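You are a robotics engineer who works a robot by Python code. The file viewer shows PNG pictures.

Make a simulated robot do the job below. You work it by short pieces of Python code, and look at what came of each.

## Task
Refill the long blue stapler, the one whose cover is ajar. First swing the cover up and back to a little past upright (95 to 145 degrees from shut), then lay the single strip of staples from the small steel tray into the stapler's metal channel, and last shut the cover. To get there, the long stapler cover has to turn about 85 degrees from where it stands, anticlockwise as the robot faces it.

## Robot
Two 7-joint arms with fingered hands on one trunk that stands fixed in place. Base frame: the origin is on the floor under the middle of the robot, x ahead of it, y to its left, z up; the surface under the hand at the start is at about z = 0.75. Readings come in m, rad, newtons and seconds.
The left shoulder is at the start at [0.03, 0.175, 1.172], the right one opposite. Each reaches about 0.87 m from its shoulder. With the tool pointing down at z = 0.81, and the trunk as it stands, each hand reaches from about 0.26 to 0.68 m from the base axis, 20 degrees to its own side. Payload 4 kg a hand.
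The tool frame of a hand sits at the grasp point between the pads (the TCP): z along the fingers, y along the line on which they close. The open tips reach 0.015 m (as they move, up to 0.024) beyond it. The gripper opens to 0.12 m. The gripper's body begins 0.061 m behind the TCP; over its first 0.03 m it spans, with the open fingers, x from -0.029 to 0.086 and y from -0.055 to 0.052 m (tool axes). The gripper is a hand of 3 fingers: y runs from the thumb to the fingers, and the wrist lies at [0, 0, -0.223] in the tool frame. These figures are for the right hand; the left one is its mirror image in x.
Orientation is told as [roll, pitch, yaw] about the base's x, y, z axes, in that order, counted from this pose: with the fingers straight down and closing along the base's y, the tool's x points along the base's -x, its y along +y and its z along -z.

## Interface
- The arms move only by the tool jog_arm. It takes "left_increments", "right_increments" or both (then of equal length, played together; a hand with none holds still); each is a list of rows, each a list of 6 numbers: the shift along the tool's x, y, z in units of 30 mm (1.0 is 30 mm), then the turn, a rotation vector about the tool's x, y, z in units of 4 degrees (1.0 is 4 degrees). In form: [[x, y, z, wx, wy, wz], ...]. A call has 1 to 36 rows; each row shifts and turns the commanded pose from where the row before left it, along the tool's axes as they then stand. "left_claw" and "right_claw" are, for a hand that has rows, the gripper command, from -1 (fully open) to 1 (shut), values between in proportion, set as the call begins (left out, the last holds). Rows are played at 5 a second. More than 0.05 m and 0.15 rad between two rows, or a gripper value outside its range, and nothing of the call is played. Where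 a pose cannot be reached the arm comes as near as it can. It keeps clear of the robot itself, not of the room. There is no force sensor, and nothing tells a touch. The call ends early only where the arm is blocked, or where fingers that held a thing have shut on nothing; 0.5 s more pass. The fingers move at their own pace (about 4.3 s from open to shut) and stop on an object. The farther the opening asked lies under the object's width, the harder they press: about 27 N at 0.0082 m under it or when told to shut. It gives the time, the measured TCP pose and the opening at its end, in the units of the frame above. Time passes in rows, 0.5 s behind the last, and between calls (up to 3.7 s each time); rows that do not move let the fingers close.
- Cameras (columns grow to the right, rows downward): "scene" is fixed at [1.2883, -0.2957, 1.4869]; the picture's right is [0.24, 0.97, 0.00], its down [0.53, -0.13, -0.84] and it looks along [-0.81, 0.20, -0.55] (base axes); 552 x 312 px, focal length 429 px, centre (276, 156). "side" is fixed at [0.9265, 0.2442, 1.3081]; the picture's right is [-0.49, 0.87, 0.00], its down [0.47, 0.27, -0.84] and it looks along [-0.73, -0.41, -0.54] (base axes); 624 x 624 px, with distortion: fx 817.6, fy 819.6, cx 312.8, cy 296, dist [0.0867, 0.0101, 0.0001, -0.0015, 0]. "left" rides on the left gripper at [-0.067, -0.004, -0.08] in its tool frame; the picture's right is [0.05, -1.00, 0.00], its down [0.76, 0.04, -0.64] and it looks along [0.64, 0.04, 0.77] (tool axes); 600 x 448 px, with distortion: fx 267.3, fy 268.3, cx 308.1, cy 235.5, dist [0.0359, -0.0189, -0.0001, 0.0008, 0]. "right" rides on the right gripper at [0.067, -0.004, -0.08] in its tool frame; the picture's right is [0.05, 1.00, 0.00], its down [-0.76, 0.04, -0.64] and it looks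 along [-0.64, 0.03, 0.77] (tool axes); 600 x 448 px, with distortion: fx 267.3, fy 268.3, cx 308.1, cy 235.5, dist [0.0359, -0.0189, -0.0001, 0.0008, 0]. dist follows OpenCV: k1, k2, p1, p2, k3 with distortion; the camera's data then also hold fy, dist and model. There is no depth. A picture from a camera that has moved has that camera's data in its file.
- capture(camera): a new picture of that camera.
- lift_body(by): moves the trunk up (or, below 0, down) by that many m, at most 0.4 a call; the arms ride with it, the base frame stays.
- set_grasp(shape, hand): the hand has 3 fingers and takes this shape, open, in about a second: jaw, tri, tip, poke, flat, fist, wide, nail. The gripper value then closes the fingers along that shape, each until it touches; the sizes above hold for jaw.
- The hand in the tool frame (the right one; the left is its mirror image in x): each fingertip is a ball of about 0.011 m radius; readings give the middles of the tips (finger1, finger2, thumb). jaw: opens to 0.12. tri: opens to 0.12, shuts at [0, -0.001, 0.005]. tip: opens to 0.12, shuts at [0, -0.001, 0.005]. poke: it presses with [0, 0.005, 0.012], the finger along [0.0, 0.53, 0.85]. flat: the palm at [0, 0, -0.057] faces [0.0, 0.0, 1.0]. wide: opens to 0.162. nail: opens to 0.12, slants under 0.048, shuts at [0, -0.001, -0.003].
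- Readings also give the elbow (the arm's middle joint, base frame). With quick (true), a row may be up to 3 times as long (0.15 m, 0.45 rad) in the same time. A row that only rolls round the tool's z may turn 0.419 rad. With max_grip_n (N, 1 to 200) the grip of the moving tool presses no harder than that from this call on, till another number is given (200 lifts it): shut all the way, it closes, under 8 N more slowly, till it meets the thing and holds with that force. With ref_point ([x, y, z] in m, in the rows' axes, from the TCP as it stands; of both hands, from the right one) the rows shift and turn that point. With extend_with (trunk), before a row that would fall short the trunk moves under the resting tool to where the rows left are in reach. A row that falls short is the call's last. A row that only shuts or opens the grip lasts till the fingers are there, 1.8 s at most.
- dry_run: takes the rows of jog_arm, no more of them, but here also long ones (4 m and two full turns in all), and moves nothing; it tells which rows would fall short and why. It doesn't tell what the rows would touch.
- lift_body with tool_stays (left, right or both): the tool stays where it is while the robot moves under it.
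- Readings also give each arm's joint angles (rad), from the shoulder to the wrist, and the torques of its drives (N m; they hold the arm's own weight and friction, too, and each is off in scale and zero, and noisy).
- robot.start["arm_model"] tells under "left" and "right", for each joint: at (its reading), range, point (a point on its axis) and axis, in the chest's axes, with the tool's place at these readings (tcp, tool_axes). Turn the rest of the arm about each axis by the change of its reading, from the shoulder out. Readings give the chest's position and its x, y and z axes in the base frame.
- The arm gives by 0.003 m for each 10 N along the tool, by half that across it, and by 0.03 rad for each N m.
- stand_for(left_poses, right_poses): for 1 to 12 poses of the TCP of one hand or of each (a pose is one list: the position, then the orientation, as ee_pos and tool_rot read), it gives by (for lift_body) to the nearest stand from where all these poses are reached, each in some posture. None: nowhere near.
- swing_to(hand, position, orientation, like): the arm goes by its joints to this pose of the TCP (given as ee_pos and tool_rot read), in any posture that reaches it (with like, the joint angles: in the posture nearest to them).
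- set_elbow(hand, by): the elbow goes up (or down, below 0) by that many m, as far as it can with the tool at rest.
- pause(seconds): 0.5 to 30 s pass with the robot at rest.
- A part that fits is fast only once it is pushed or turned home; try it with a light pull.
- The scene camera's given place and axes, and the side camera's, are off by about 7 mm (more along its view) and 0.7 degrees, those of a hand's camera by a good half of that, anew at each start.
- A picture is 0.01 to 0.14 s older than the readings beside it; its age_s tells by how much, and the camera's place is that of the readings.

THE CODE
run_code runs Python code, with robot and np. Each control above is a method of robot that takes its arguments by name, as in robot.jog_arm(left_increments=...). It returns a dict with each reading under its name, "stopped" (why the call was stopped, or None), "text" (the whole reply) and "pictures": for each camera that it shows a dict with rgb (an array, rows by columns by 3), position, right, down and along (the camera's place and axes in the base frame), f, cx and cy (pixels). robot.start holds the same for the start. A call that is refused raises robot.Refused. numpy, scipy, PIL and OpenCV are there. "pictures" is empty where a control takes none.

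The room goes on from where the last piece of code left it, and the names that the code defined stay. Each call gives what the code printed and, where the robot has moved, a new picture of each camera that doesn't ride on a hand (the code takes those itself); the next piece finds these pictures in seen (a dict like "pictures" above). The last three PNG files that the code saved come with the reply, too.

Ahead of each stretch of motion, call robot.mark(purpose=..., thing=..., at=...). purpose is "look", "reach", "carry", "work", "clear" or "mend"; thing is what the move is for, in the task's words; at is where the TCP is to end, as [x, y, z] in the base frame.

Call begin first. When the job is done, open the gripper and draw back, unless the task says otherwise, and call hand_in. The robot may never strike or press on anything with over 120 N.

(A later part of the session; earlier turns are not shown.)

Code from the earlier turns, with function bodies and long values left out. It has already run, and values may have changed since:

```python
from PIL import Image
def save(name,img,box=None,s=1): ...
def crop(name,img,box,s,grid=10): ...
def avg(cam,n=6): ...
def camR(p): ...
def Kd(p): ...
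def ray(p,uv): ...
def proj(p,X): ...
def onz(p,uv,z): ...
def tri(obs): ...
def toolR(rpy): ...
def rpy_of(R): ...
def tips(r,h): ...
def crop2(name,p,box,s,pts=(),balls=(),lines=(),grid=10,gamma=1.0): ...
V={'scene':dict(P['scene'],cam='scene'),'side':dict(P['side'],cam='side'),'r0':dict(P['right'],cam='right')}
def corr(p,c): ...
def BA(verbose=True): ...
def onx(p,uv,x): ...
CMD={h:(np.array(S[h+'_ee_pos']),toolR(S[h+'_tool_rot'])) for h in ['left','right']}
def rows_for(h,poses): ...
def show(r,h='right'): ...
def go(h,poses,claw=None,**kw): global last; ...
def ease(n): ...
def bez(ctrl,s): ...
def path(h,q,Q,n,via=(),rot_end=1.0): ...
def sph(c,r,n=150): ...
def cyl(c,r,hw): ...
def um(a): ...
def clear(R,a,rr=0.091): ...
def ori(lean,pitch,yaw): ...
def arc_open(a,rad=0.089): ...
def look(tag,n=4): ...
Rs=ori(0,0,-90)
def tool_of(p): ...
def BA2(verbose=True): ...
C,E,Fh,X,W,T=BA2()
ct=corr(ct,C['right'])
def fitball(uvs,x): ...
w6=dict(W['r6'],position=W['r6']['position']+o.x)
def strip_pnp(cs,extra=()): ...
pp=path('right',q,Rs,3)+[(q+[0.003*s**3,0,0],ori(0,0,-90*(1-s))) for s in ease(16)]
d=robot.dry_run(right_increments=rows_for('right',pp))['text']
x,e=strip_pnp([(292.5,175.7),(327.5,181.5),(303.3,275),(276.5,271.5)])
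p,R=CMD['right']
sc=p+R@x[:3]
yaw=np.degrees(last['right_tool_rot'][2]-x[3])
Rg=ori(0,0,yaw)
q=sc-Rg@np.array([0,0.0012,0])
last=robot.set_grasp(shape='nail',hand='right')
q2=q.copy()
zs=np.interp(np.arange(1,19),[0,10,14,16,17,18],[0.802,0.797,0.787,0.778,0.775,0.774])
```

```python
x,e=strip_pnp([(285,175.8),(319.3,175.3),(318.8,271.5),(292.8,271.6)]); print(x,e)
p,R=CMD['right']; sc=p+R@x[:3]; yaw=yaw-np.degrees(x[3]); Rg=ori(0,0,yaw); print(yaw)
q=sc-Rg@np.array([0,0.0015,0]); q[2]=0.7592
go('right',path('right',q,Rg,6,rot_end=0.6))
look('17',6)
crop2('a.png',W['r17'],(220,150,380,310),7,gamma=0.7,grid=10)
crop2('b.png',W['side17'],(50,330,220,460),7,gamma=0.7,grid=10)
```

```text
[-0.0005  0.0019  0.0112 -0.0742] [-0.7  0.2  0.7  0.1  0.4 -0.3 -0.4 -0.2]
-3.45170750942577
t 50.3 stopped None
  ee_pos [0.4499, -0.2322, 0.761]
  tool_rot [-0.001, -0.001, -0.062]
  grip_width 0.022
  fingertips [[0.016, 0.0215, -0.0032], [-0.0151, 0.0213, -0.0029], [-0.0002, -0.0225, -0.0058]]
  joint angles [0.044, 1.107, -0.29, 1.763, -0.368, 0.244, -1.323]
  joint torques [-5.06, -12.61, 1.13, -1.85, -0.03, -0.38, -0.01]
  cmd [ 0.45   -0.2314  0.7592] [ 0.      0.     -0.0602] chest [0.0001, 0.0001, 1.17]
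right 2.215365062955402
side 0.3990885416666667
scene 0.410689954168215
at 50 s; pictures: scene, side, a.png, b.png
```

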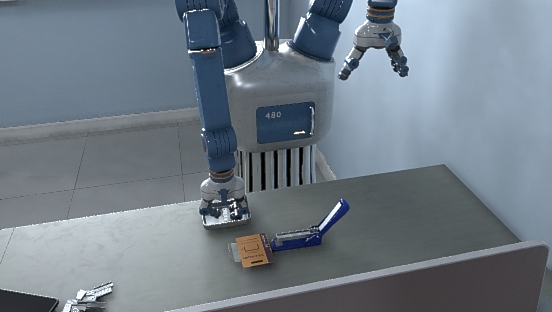

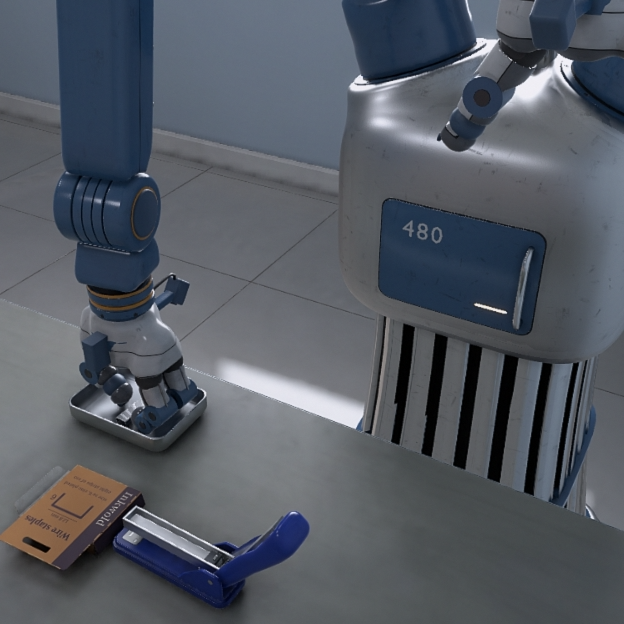

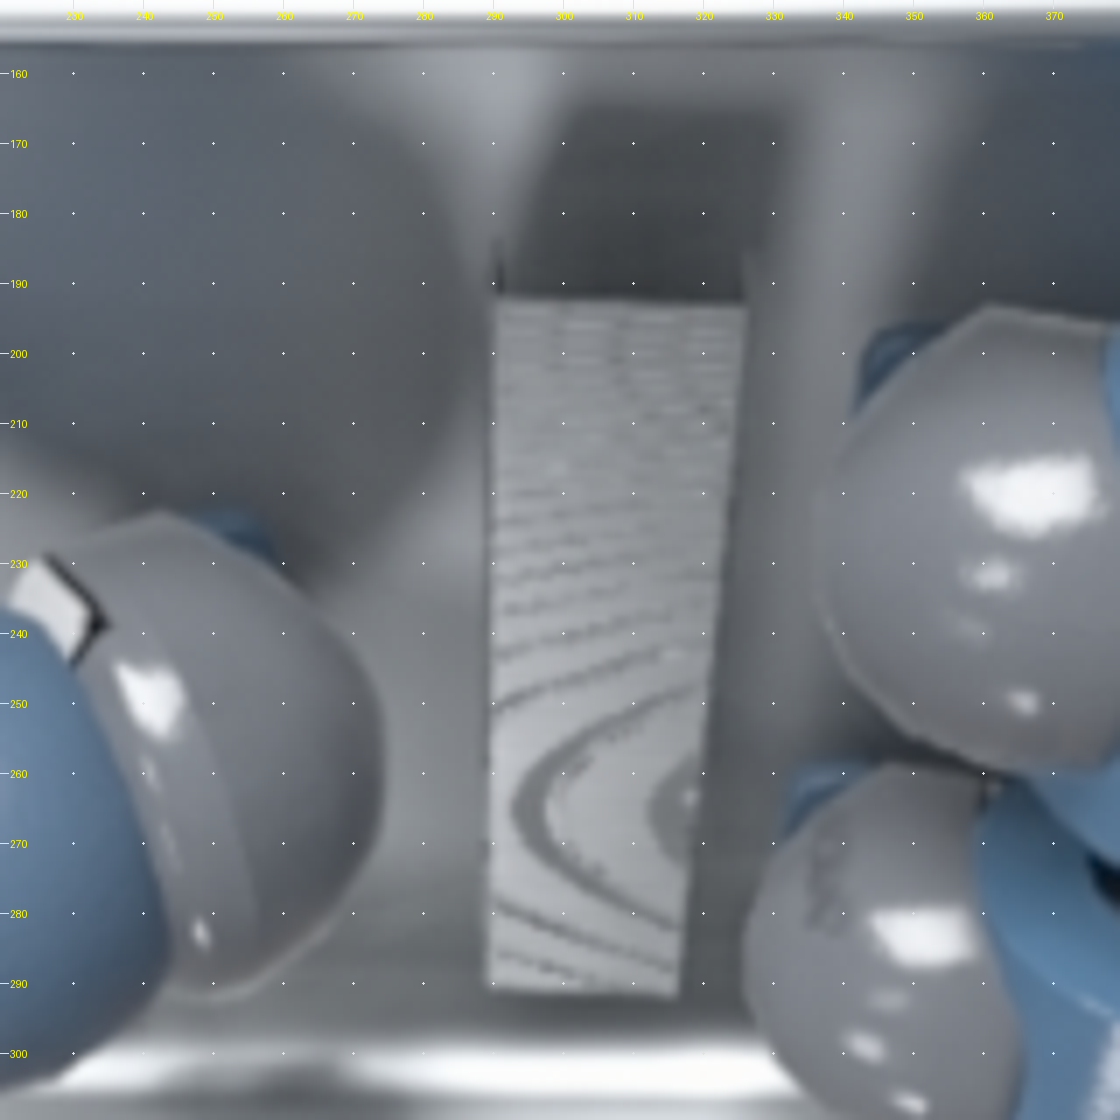

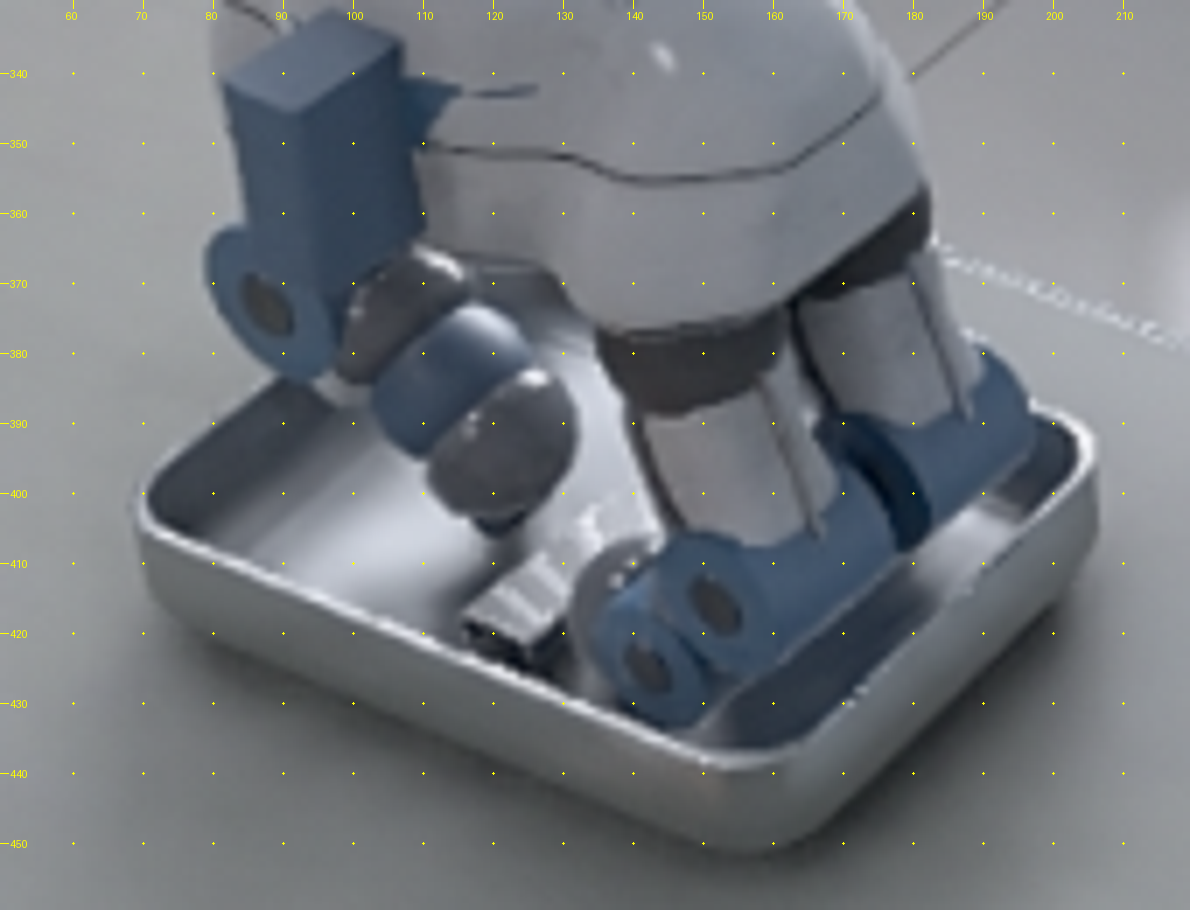

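```python
print(strip_pnp([(289.8,191.5),(326.5,193),(316.7,292.3),(288.5,291.2)]))
print('equators',onx(ct,(335.5,229),0.015),onx(ct,(325.7,285),-0.015),onx(ct,(274.6,258),0))
print('nails',onz(ct,(342,207),0.004),onz(ct,(331.3,269),0.004),onz(ct,(259,229),0.005))
```

```text
(array([-0.0001,  0.0024, -0.001 , -0.0048]), array([-1.4,  0.2,  1.4,  0.5,  0.4, -0.4, -0.3, -0.4]))
equators [ 0.015   0.012  -0.0066] [-0.015   0.0116 -0.0054] [ 0.     -0.0086 -0.0063]
nails [0.0168 0.0148 0.004 ] [-0.0154  0.0145  0.004 ] [ 0.0041 -0.0157  0.005 ]
at 50 s; pictures: none, as the robot has not moved
```

```python
q=CMD['right'][0]+Rg@np.array([0,0.0005,0])
go('right',[(q,Rg)]*3,claw=1.0,max_grip_n=5)
look('18',6)
crop2('a.png',W['r18'],(220,150,380,310),7,gamma=0.7,grid=10)
crop2('b.png',W['side18'],(80,350,180,450),10,gamma=0.7,grid=10)
```

```text
t 51.9 stopped None
  ee_pos [0.4497, -0.2311, 0.7607]
  tool_rot [0.003, -0.003, -0.059]
  grip_width 0.0088
  fingertips [[0.0157, 0.013, -0.0042], [-0.0154, 0.0141, -0.0041], [0.0003, -0.0145, -0.0074]]
  joint angles [0.045, 1.108, -0.288, 1.763, -0.368, 0.241, -1.323]
  joint torques [-4.35, -12.69, 0.57, -0.94, -0.03, 0.12, -0.01]
  cmd [ 0.45   -0.2309  0.7592] [ 0.      0.     -0.0602] chest [0.0002, 0.0, 1.17]
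right 4.530690882094237
side 0.3988034701676529
scene 0.4095799656261613
at 52 s; pictures: scene, side, a.png, b.png
```

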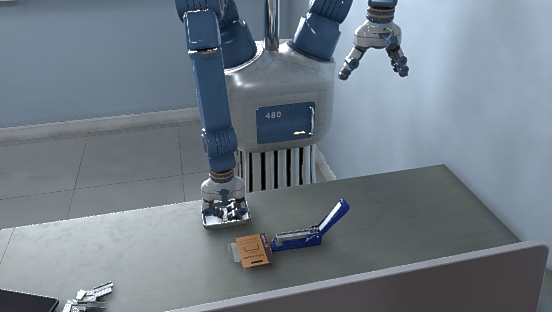

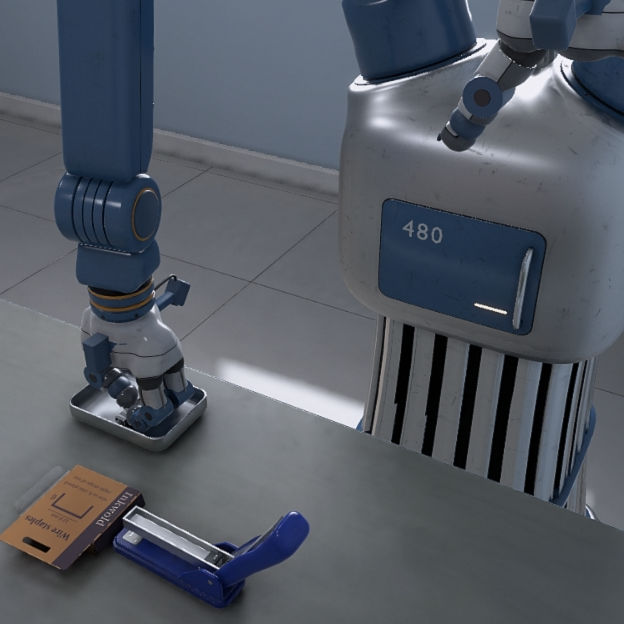

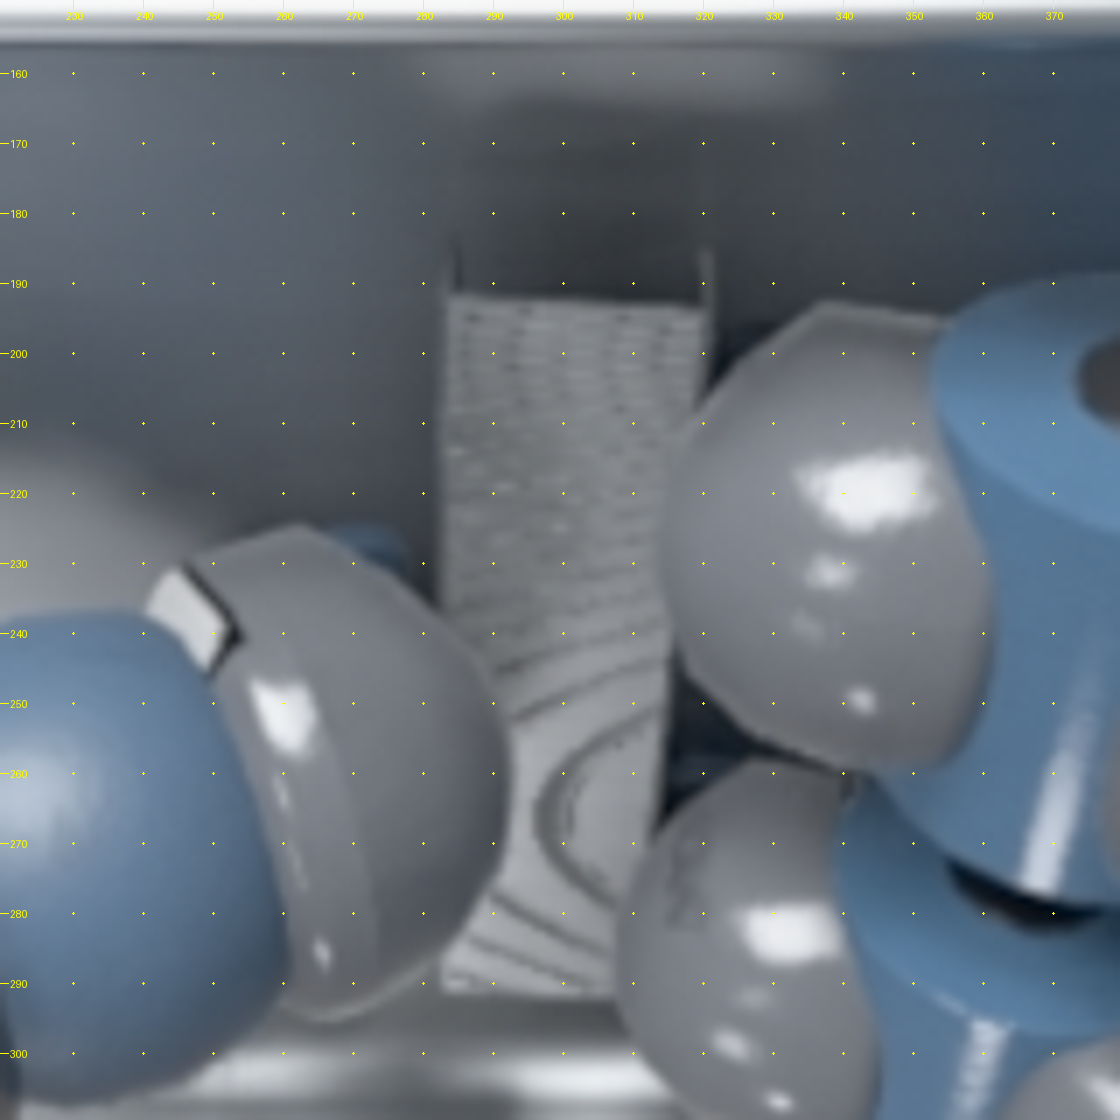

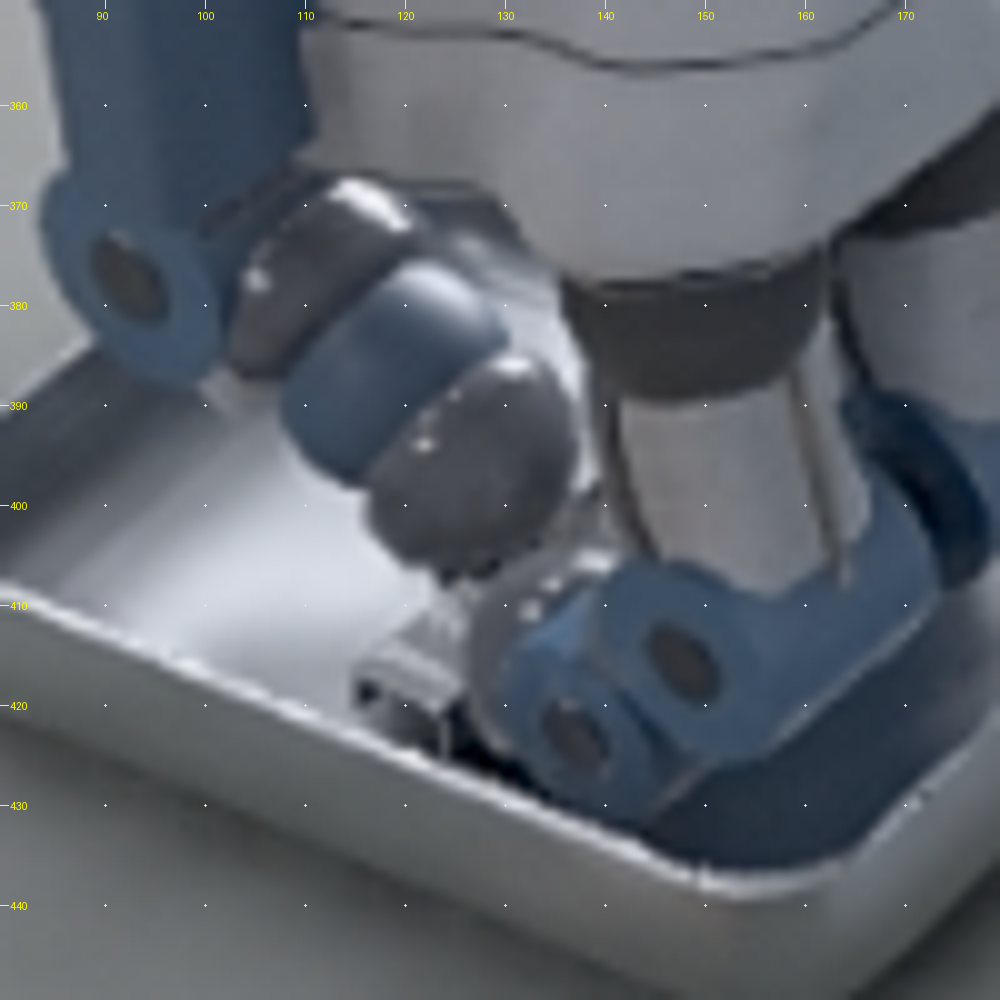

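```python
q=CMD['right'][0].copy(); q[2]=0.774
robot.mark(purpose='carry',thing='strip of staples',at=[0.583,-0.088,0.792])
go('right',path('right',q,Rg,5))
look('19',6)
crop2('a.png',W['r19'],(220,150,380,310),7,gamma=0.7,grid=10)
crop2('b.png',W['side19'],(80,350,180,450),10,gamma=0.7,grid=10)
```

```text
t 53.4 stopped stopped in row 5 (right hand): the held thing left the tool; the commanded pose is now the measured one
  ee_pos [0.451, -0.2295, 0.7728]
  tool_rot [0.002, 0.0, -0.062]
  grip_width 0.0
  fingertips [[0.0155, 0.0069, -0.0014], [-0.0147, 0.0076, -0.0006], [-0.0011, -0.011, -0.0052]]
  joint angles [0.035, 1.072, -0.286, 1.785, -0.37, 0.257, -1.321]
  joint torques [-4.84, -14.78, 0.85, -2.02, -0.05, 0.12, -0.04]
  cmd [ 0.45   -0.2309  0.774 ] [ 0.      0.     -0.0602] chest [0.0006, -0.0001, 1.17]
right 3.3799015407319035
side 0.3985890244904668
scene 0.40984415644741734
at 53 s; pictures: scene, side, a.png, b.png
```

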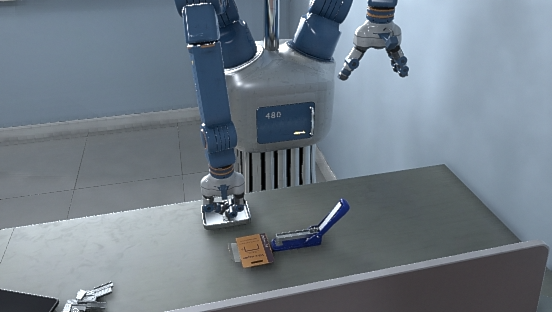

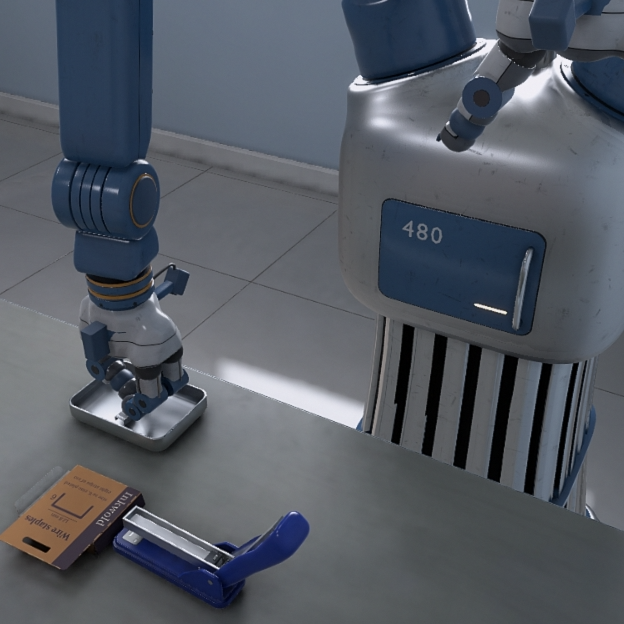

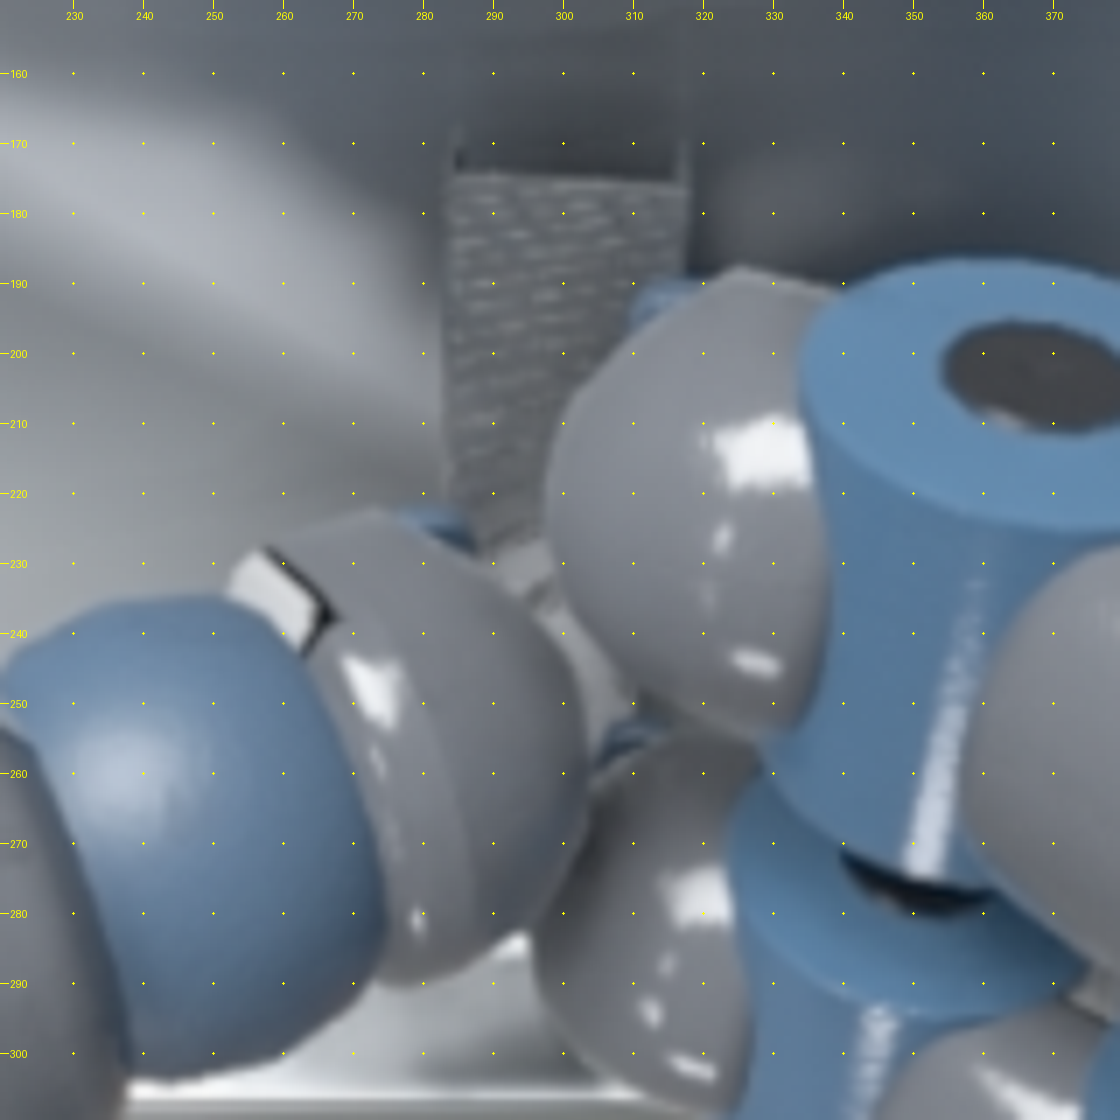

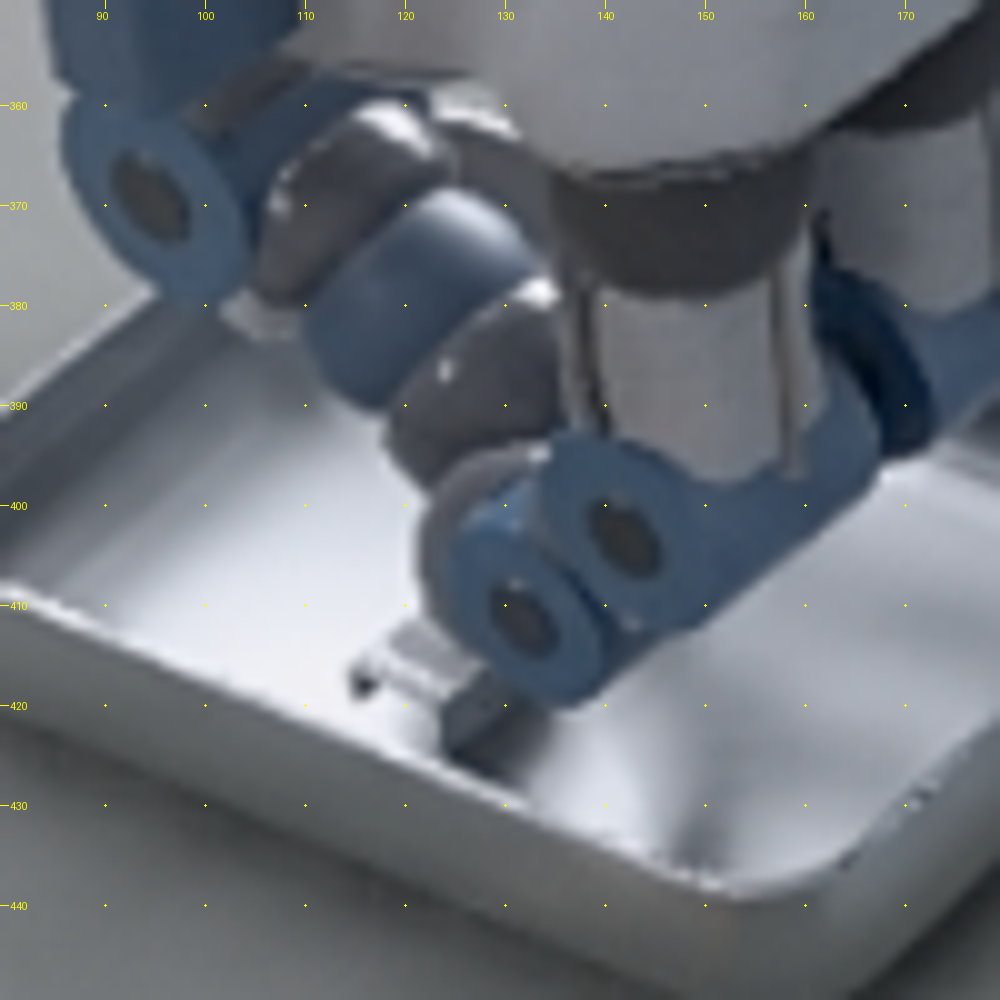

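```python
CMD['right']=(np.array(last['right_ee_pos']),toolR(last['right_tool_rot']))
a,b=onz(ct,(282.7,174),0.011),onz(ct,(318,176),0.011); print(a,b,onz(ct,(283,220),0.011))
p,R=CMD['right']; q=p+R@np.array([(a[0]+b[0])/2-0.025,(a[1]+b[1])/2-0.0003,0]); q[2]=0.7595
robot.mark(purpose='mend',thing='strip of staples',at=q.tolist())
go('right',[(p,R)]*2+path('right',q,Rg,6),claw=1-2*0.018/0.12,max_grip_n=20)
look('20',4)
i1=crop2('a.png',W['r20'],(240,160,360,310),6,gamma=0.7,grid=10)
go('right',[(q,Rg)]*4,claw=1.0,max_grip_n=8)
look('21',8)
i2=crop2('a.png',W['r21'],(240,160,360,310),6,gamma=0.6,grid=10)
def side_by(name,*ims):
    im=Image.new('RGB',(sum(i.width for i in ims),max(i.height for i in ims))); x=0
    for i in ims: im.paste(i,(x,0)); x+=i.width
    im.save(name)
side_by('a.png',i1,i2)
crop2('b.png',W['side21'],(80,350,180,450),10,gamma=0.7,grid=10)
```

```text
[ 0.0248 -0.0069  0.011 ] [0.0248 0.0057 0.011 ] [ 0.0046 -0.0069  0.011 ]
t 55.9 stopped None
  ee_pos [0.4507, -0.2305, 0.7616]
  tool_rot [0.0, -0.002, -0.062]
  grip_width 0.0179
  fingertips [[0.0146, 0.0191, -0.0036], [-0.0152, 0.0186, -0.004], [-0.0002, -0.0199, -0.0062]]
  joint angles [0.045, 1.105, -0.288, 1.763, -0.372, 0.244, -1.319]
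  joint torques [-5.13, -12.95, 0.98, -2.03, 0.0, -0.15, 0.0]
  cmd [ 0.4511 -0.2304  0.7595] [ 0.      0.     -0.0602] chest [0.0002, -0.0001, 1.17]
right 4.523997899217759
side 0.3979542481645847
scene 0.4099718970642884
t 57.4 stopped None
  ee_pos [0.4512, -0.2301, 0.7612]
  tool_rot [0.002, -0.002, -0.062]
  grip_width 0.0073
  fingertips [[0.0151, 0.0134, -0.0031], [-0.0147, 0.0126, -0.003], [-0.0003, -0.015, -0.0064]]
  joint angles [0.047, 1.105, -0.286, 1.763, -0.372, 0.243, -1.319]
  joint torques [-4.37, -13.49, 0.76, -1.28, -0.05, 0.16, -0.03]
  cmd [ 0.4511 -0.2304  0.7595] [ 0.      0.     -0.0602] chest [0.0004, -0.0001, 1.17]
right 3.9600395004203985
side 0.3987983337442472
scene 0.40966319057351663
at 57 s; pictures: scene, side, a.png, b.png
```

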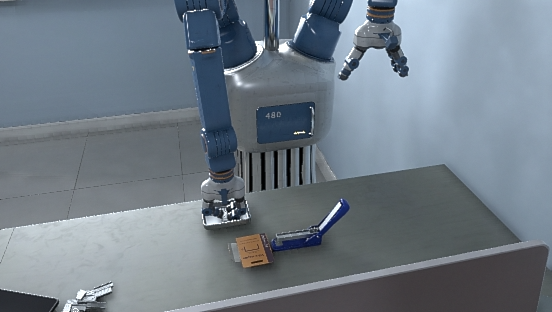

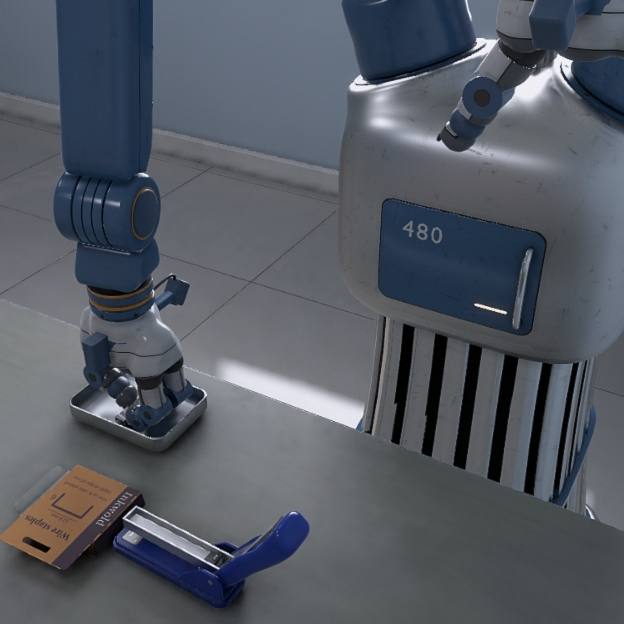

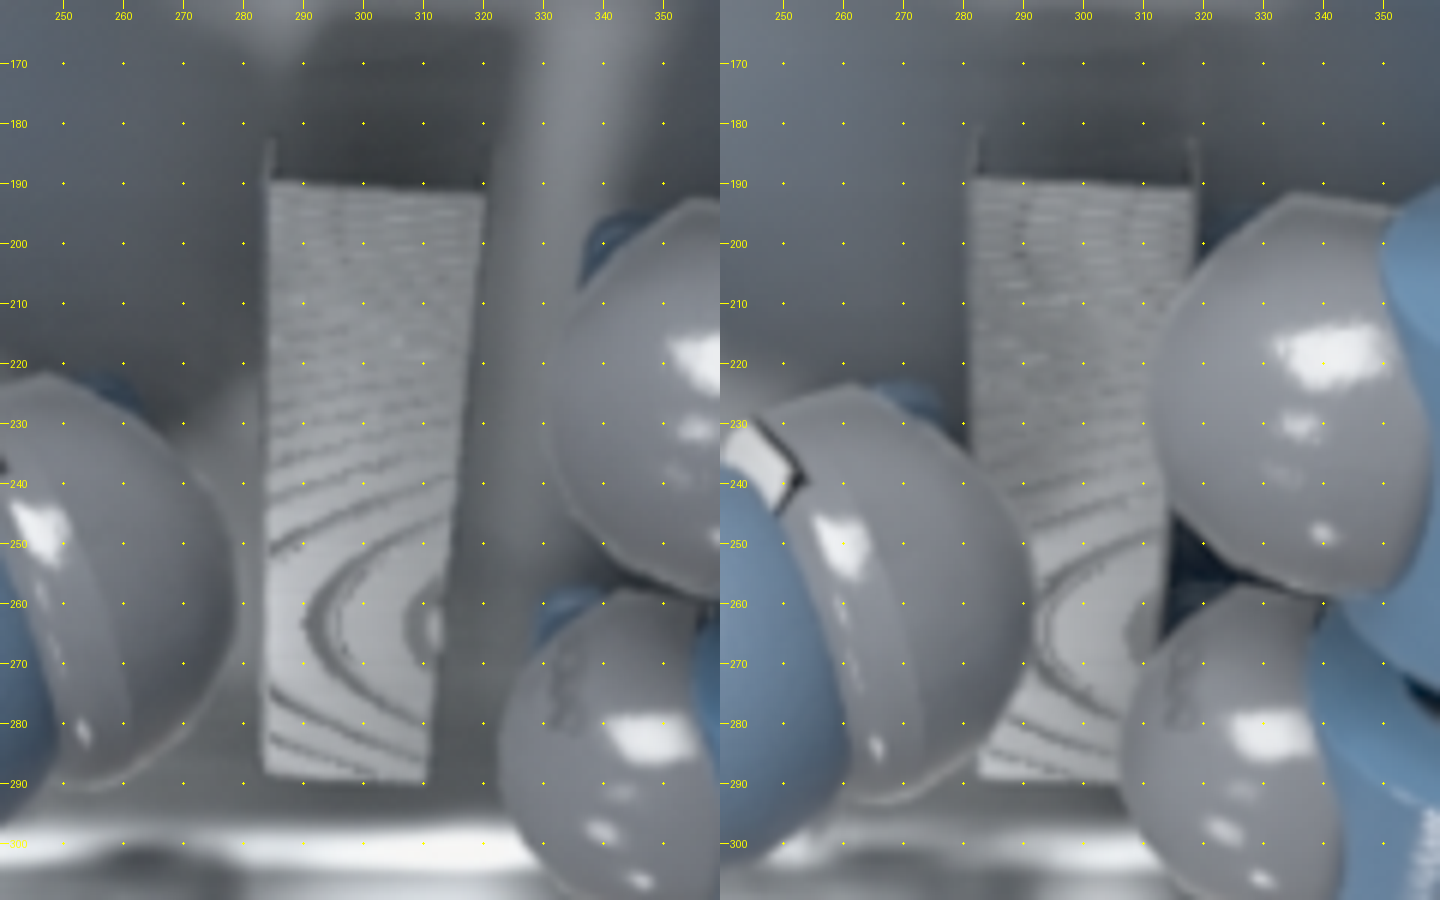

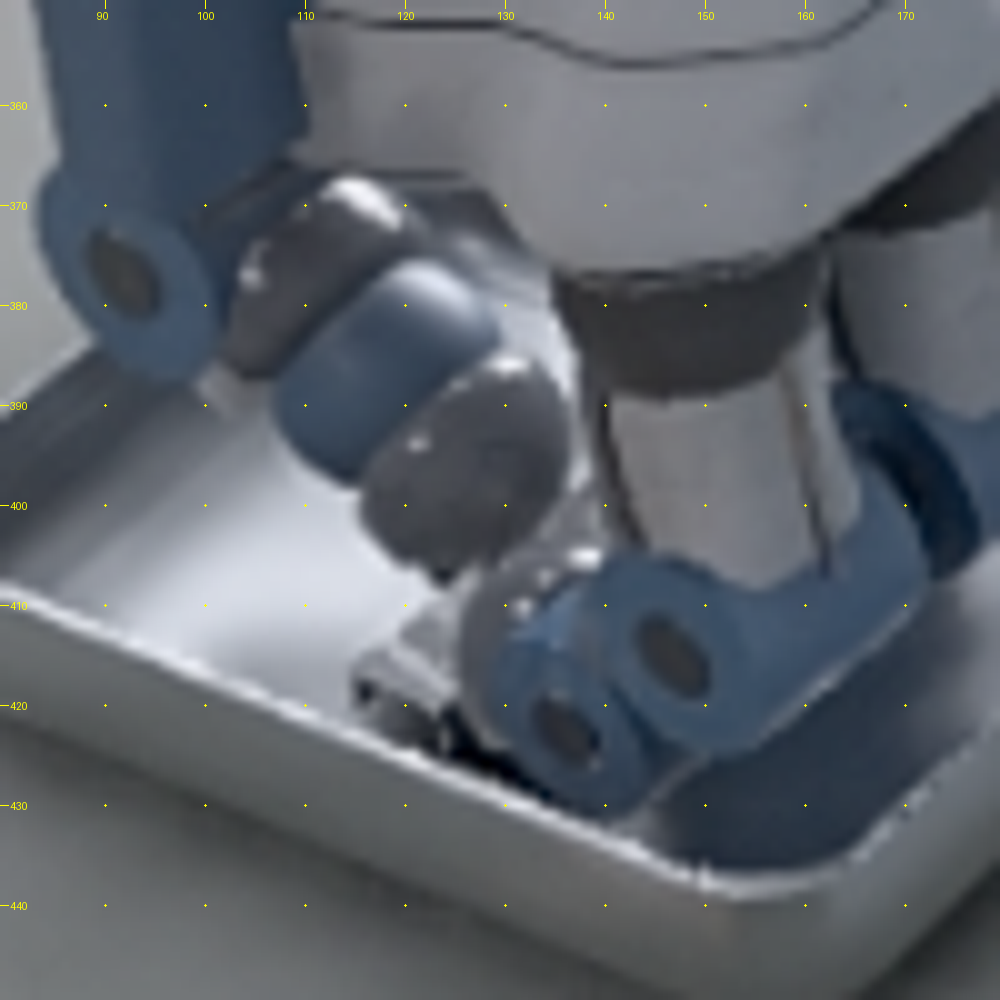

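```python
robot.mark(purpose='carry',thing='strip of staples',at=[0.583,-0.088,0.792])
q0=CMD['right'][0].copy()
go('right',[(q0+[0,0,0.0007*i],Rg) for i in range(1,7)])
look('22',8)
i1=crop2('a.png',W['r21'],(240,160,360,310),6,gamma=0.6,grid=10)
i2=crop2('a.png',W['r22'],(240,160,360,310),6,gamma=0.6,grid=10)
side_by('a.png',i1,i2)
side_by('b.png',*[crop2('b.png',W[k],(100,380,150,440),14,gamma=0.7,grid=10) for k in ('side21','side22')])
```

```text
t 59.1 stopped None
  ee_pos [0.4503, -0.2309, 0.7645]
  tool_rot [0.002, 0.0, -0.062]
  grip_width 0.0059
  fingertips [[0.0154, 0.0119, -0.004], [-0.0152, 0.011, -0.0039], [0.0, -0.0139, -0.0068]]
  joint angles [0.045, 1.096, -0.286, 1.77, -0.374, 0.246, -1.319]
  joint torques [-4.77, -14.61, 0.57, -1.6, -0.05, 0.08, -0.02]
  cmd [ 0.4511 -0.2304  0.7637] [ 0.      0.     -0.0602] chest [0.0005, 0.0, 1.17]
right 5.521010955954536
side 0.399192982275915
scene 0.4100096386101821
at 59 s; pictures: scene, side, a.png, b.png
```

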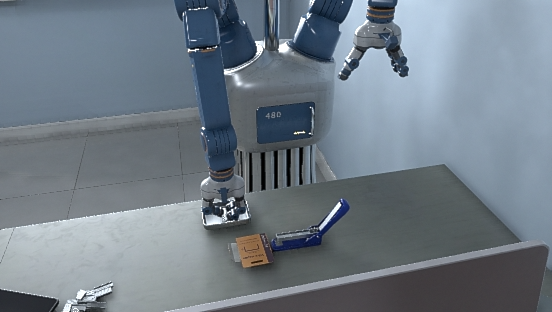

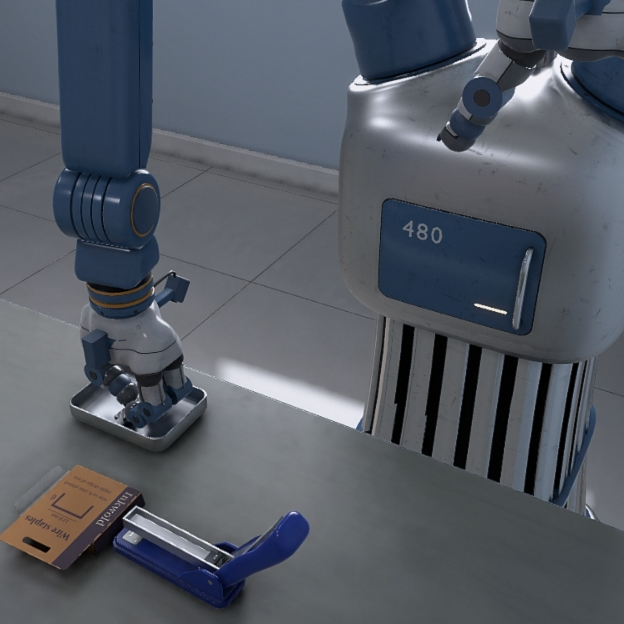

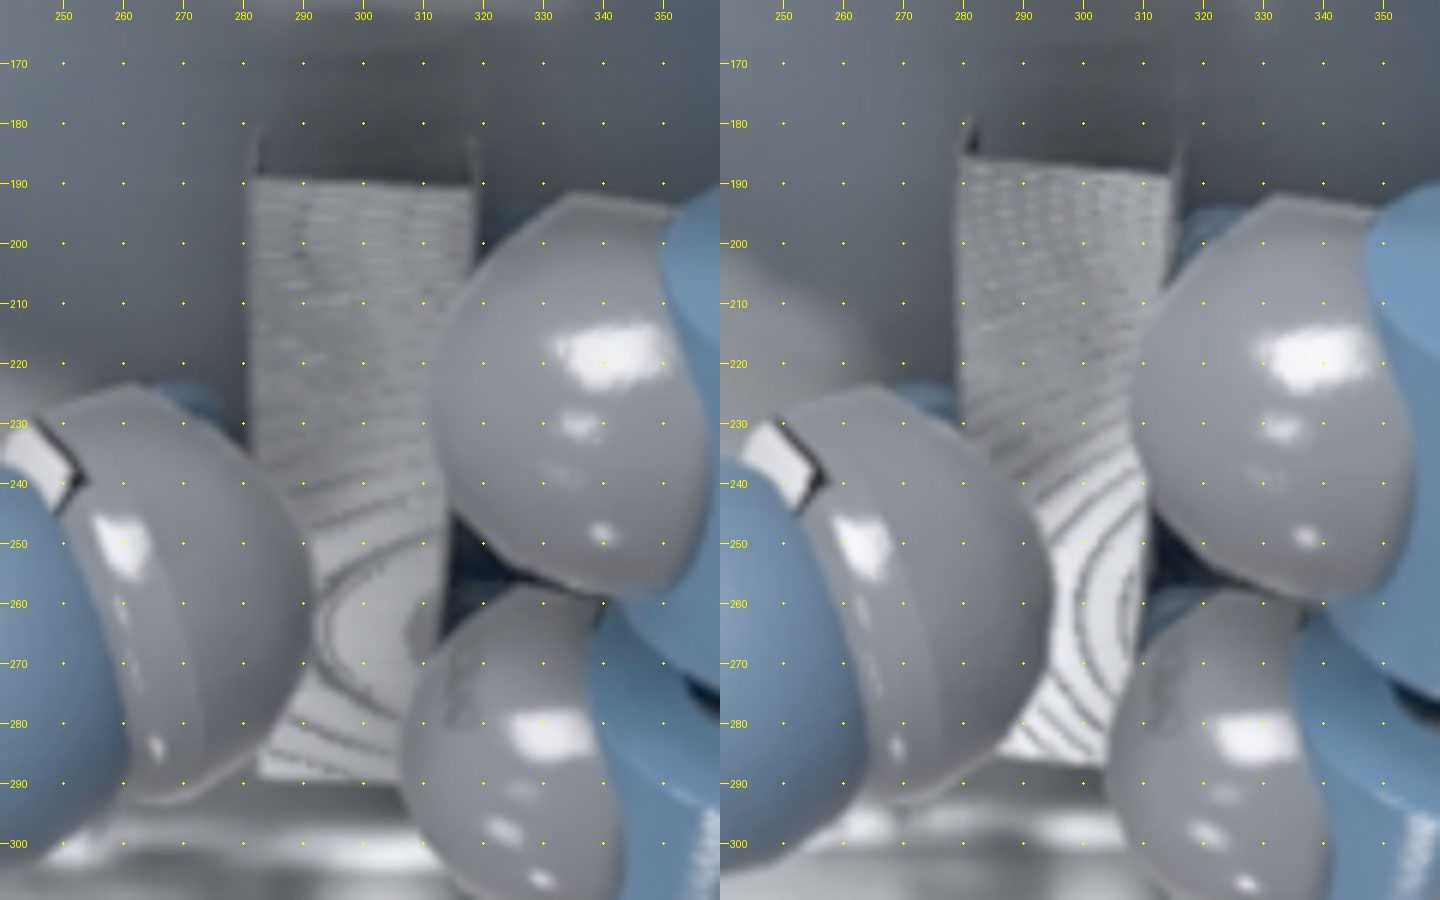

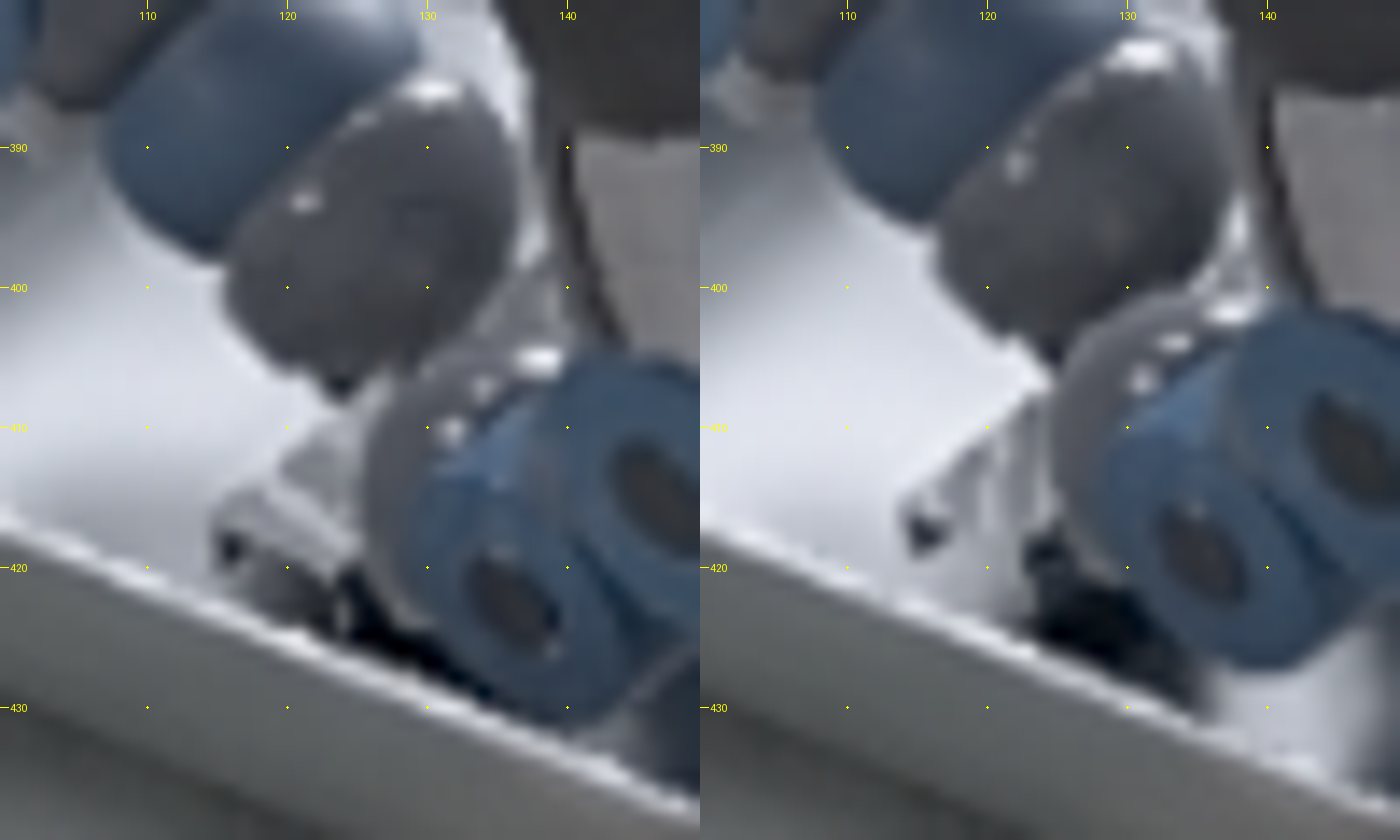

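```python
q0=CMD['right'][0].copy()
go('right',[(q0+[0,0,0.0006*i],Rg) for i in range(1,6)])
look('23',8)
def cmp(a,b):
    side_by('a.png',*[crop2('a.png',W['r'+k],(240,160,360,310),6,gamma=0.6,grid=10) for k in (a,b)])
    side_by('b.png',*[crop2('b.png',W['side'+k],(100,370,150,440),14,gamma=0.7,grid=10) for k in (a,b)])
cmp('22','23')
```

```text
t 60.2 stopped None
  ee_pos [0.4492, -0.231, 0.767]
  tool_rot [0.002, 0.0, -0.062]
  grip_width 0.0058
  fingertips [[0.0148, 0.0117, -0.0033], [-0.0152, 0.011, -0.0039], [0.0, -0.0139, -0.0068]]
  joint angles [0.042, 1.089, -0.286, 1.777, -0.374, 0.248, -1.319]
  joint torques [-5.17, -14.78, 0.69, -1.64, -0.07, 0.04, 0.0]
  cmd [ 0.4511 -0.2304  0.7667] [ 0.      0.     -0.0602] chest [0.0005, -0.0001, 1.17]
right 3.628803985837566
side 0.39876665913324566
scene 0.41050898829431437
at 60 s; pictures: scene, side, a.png, b.png
```

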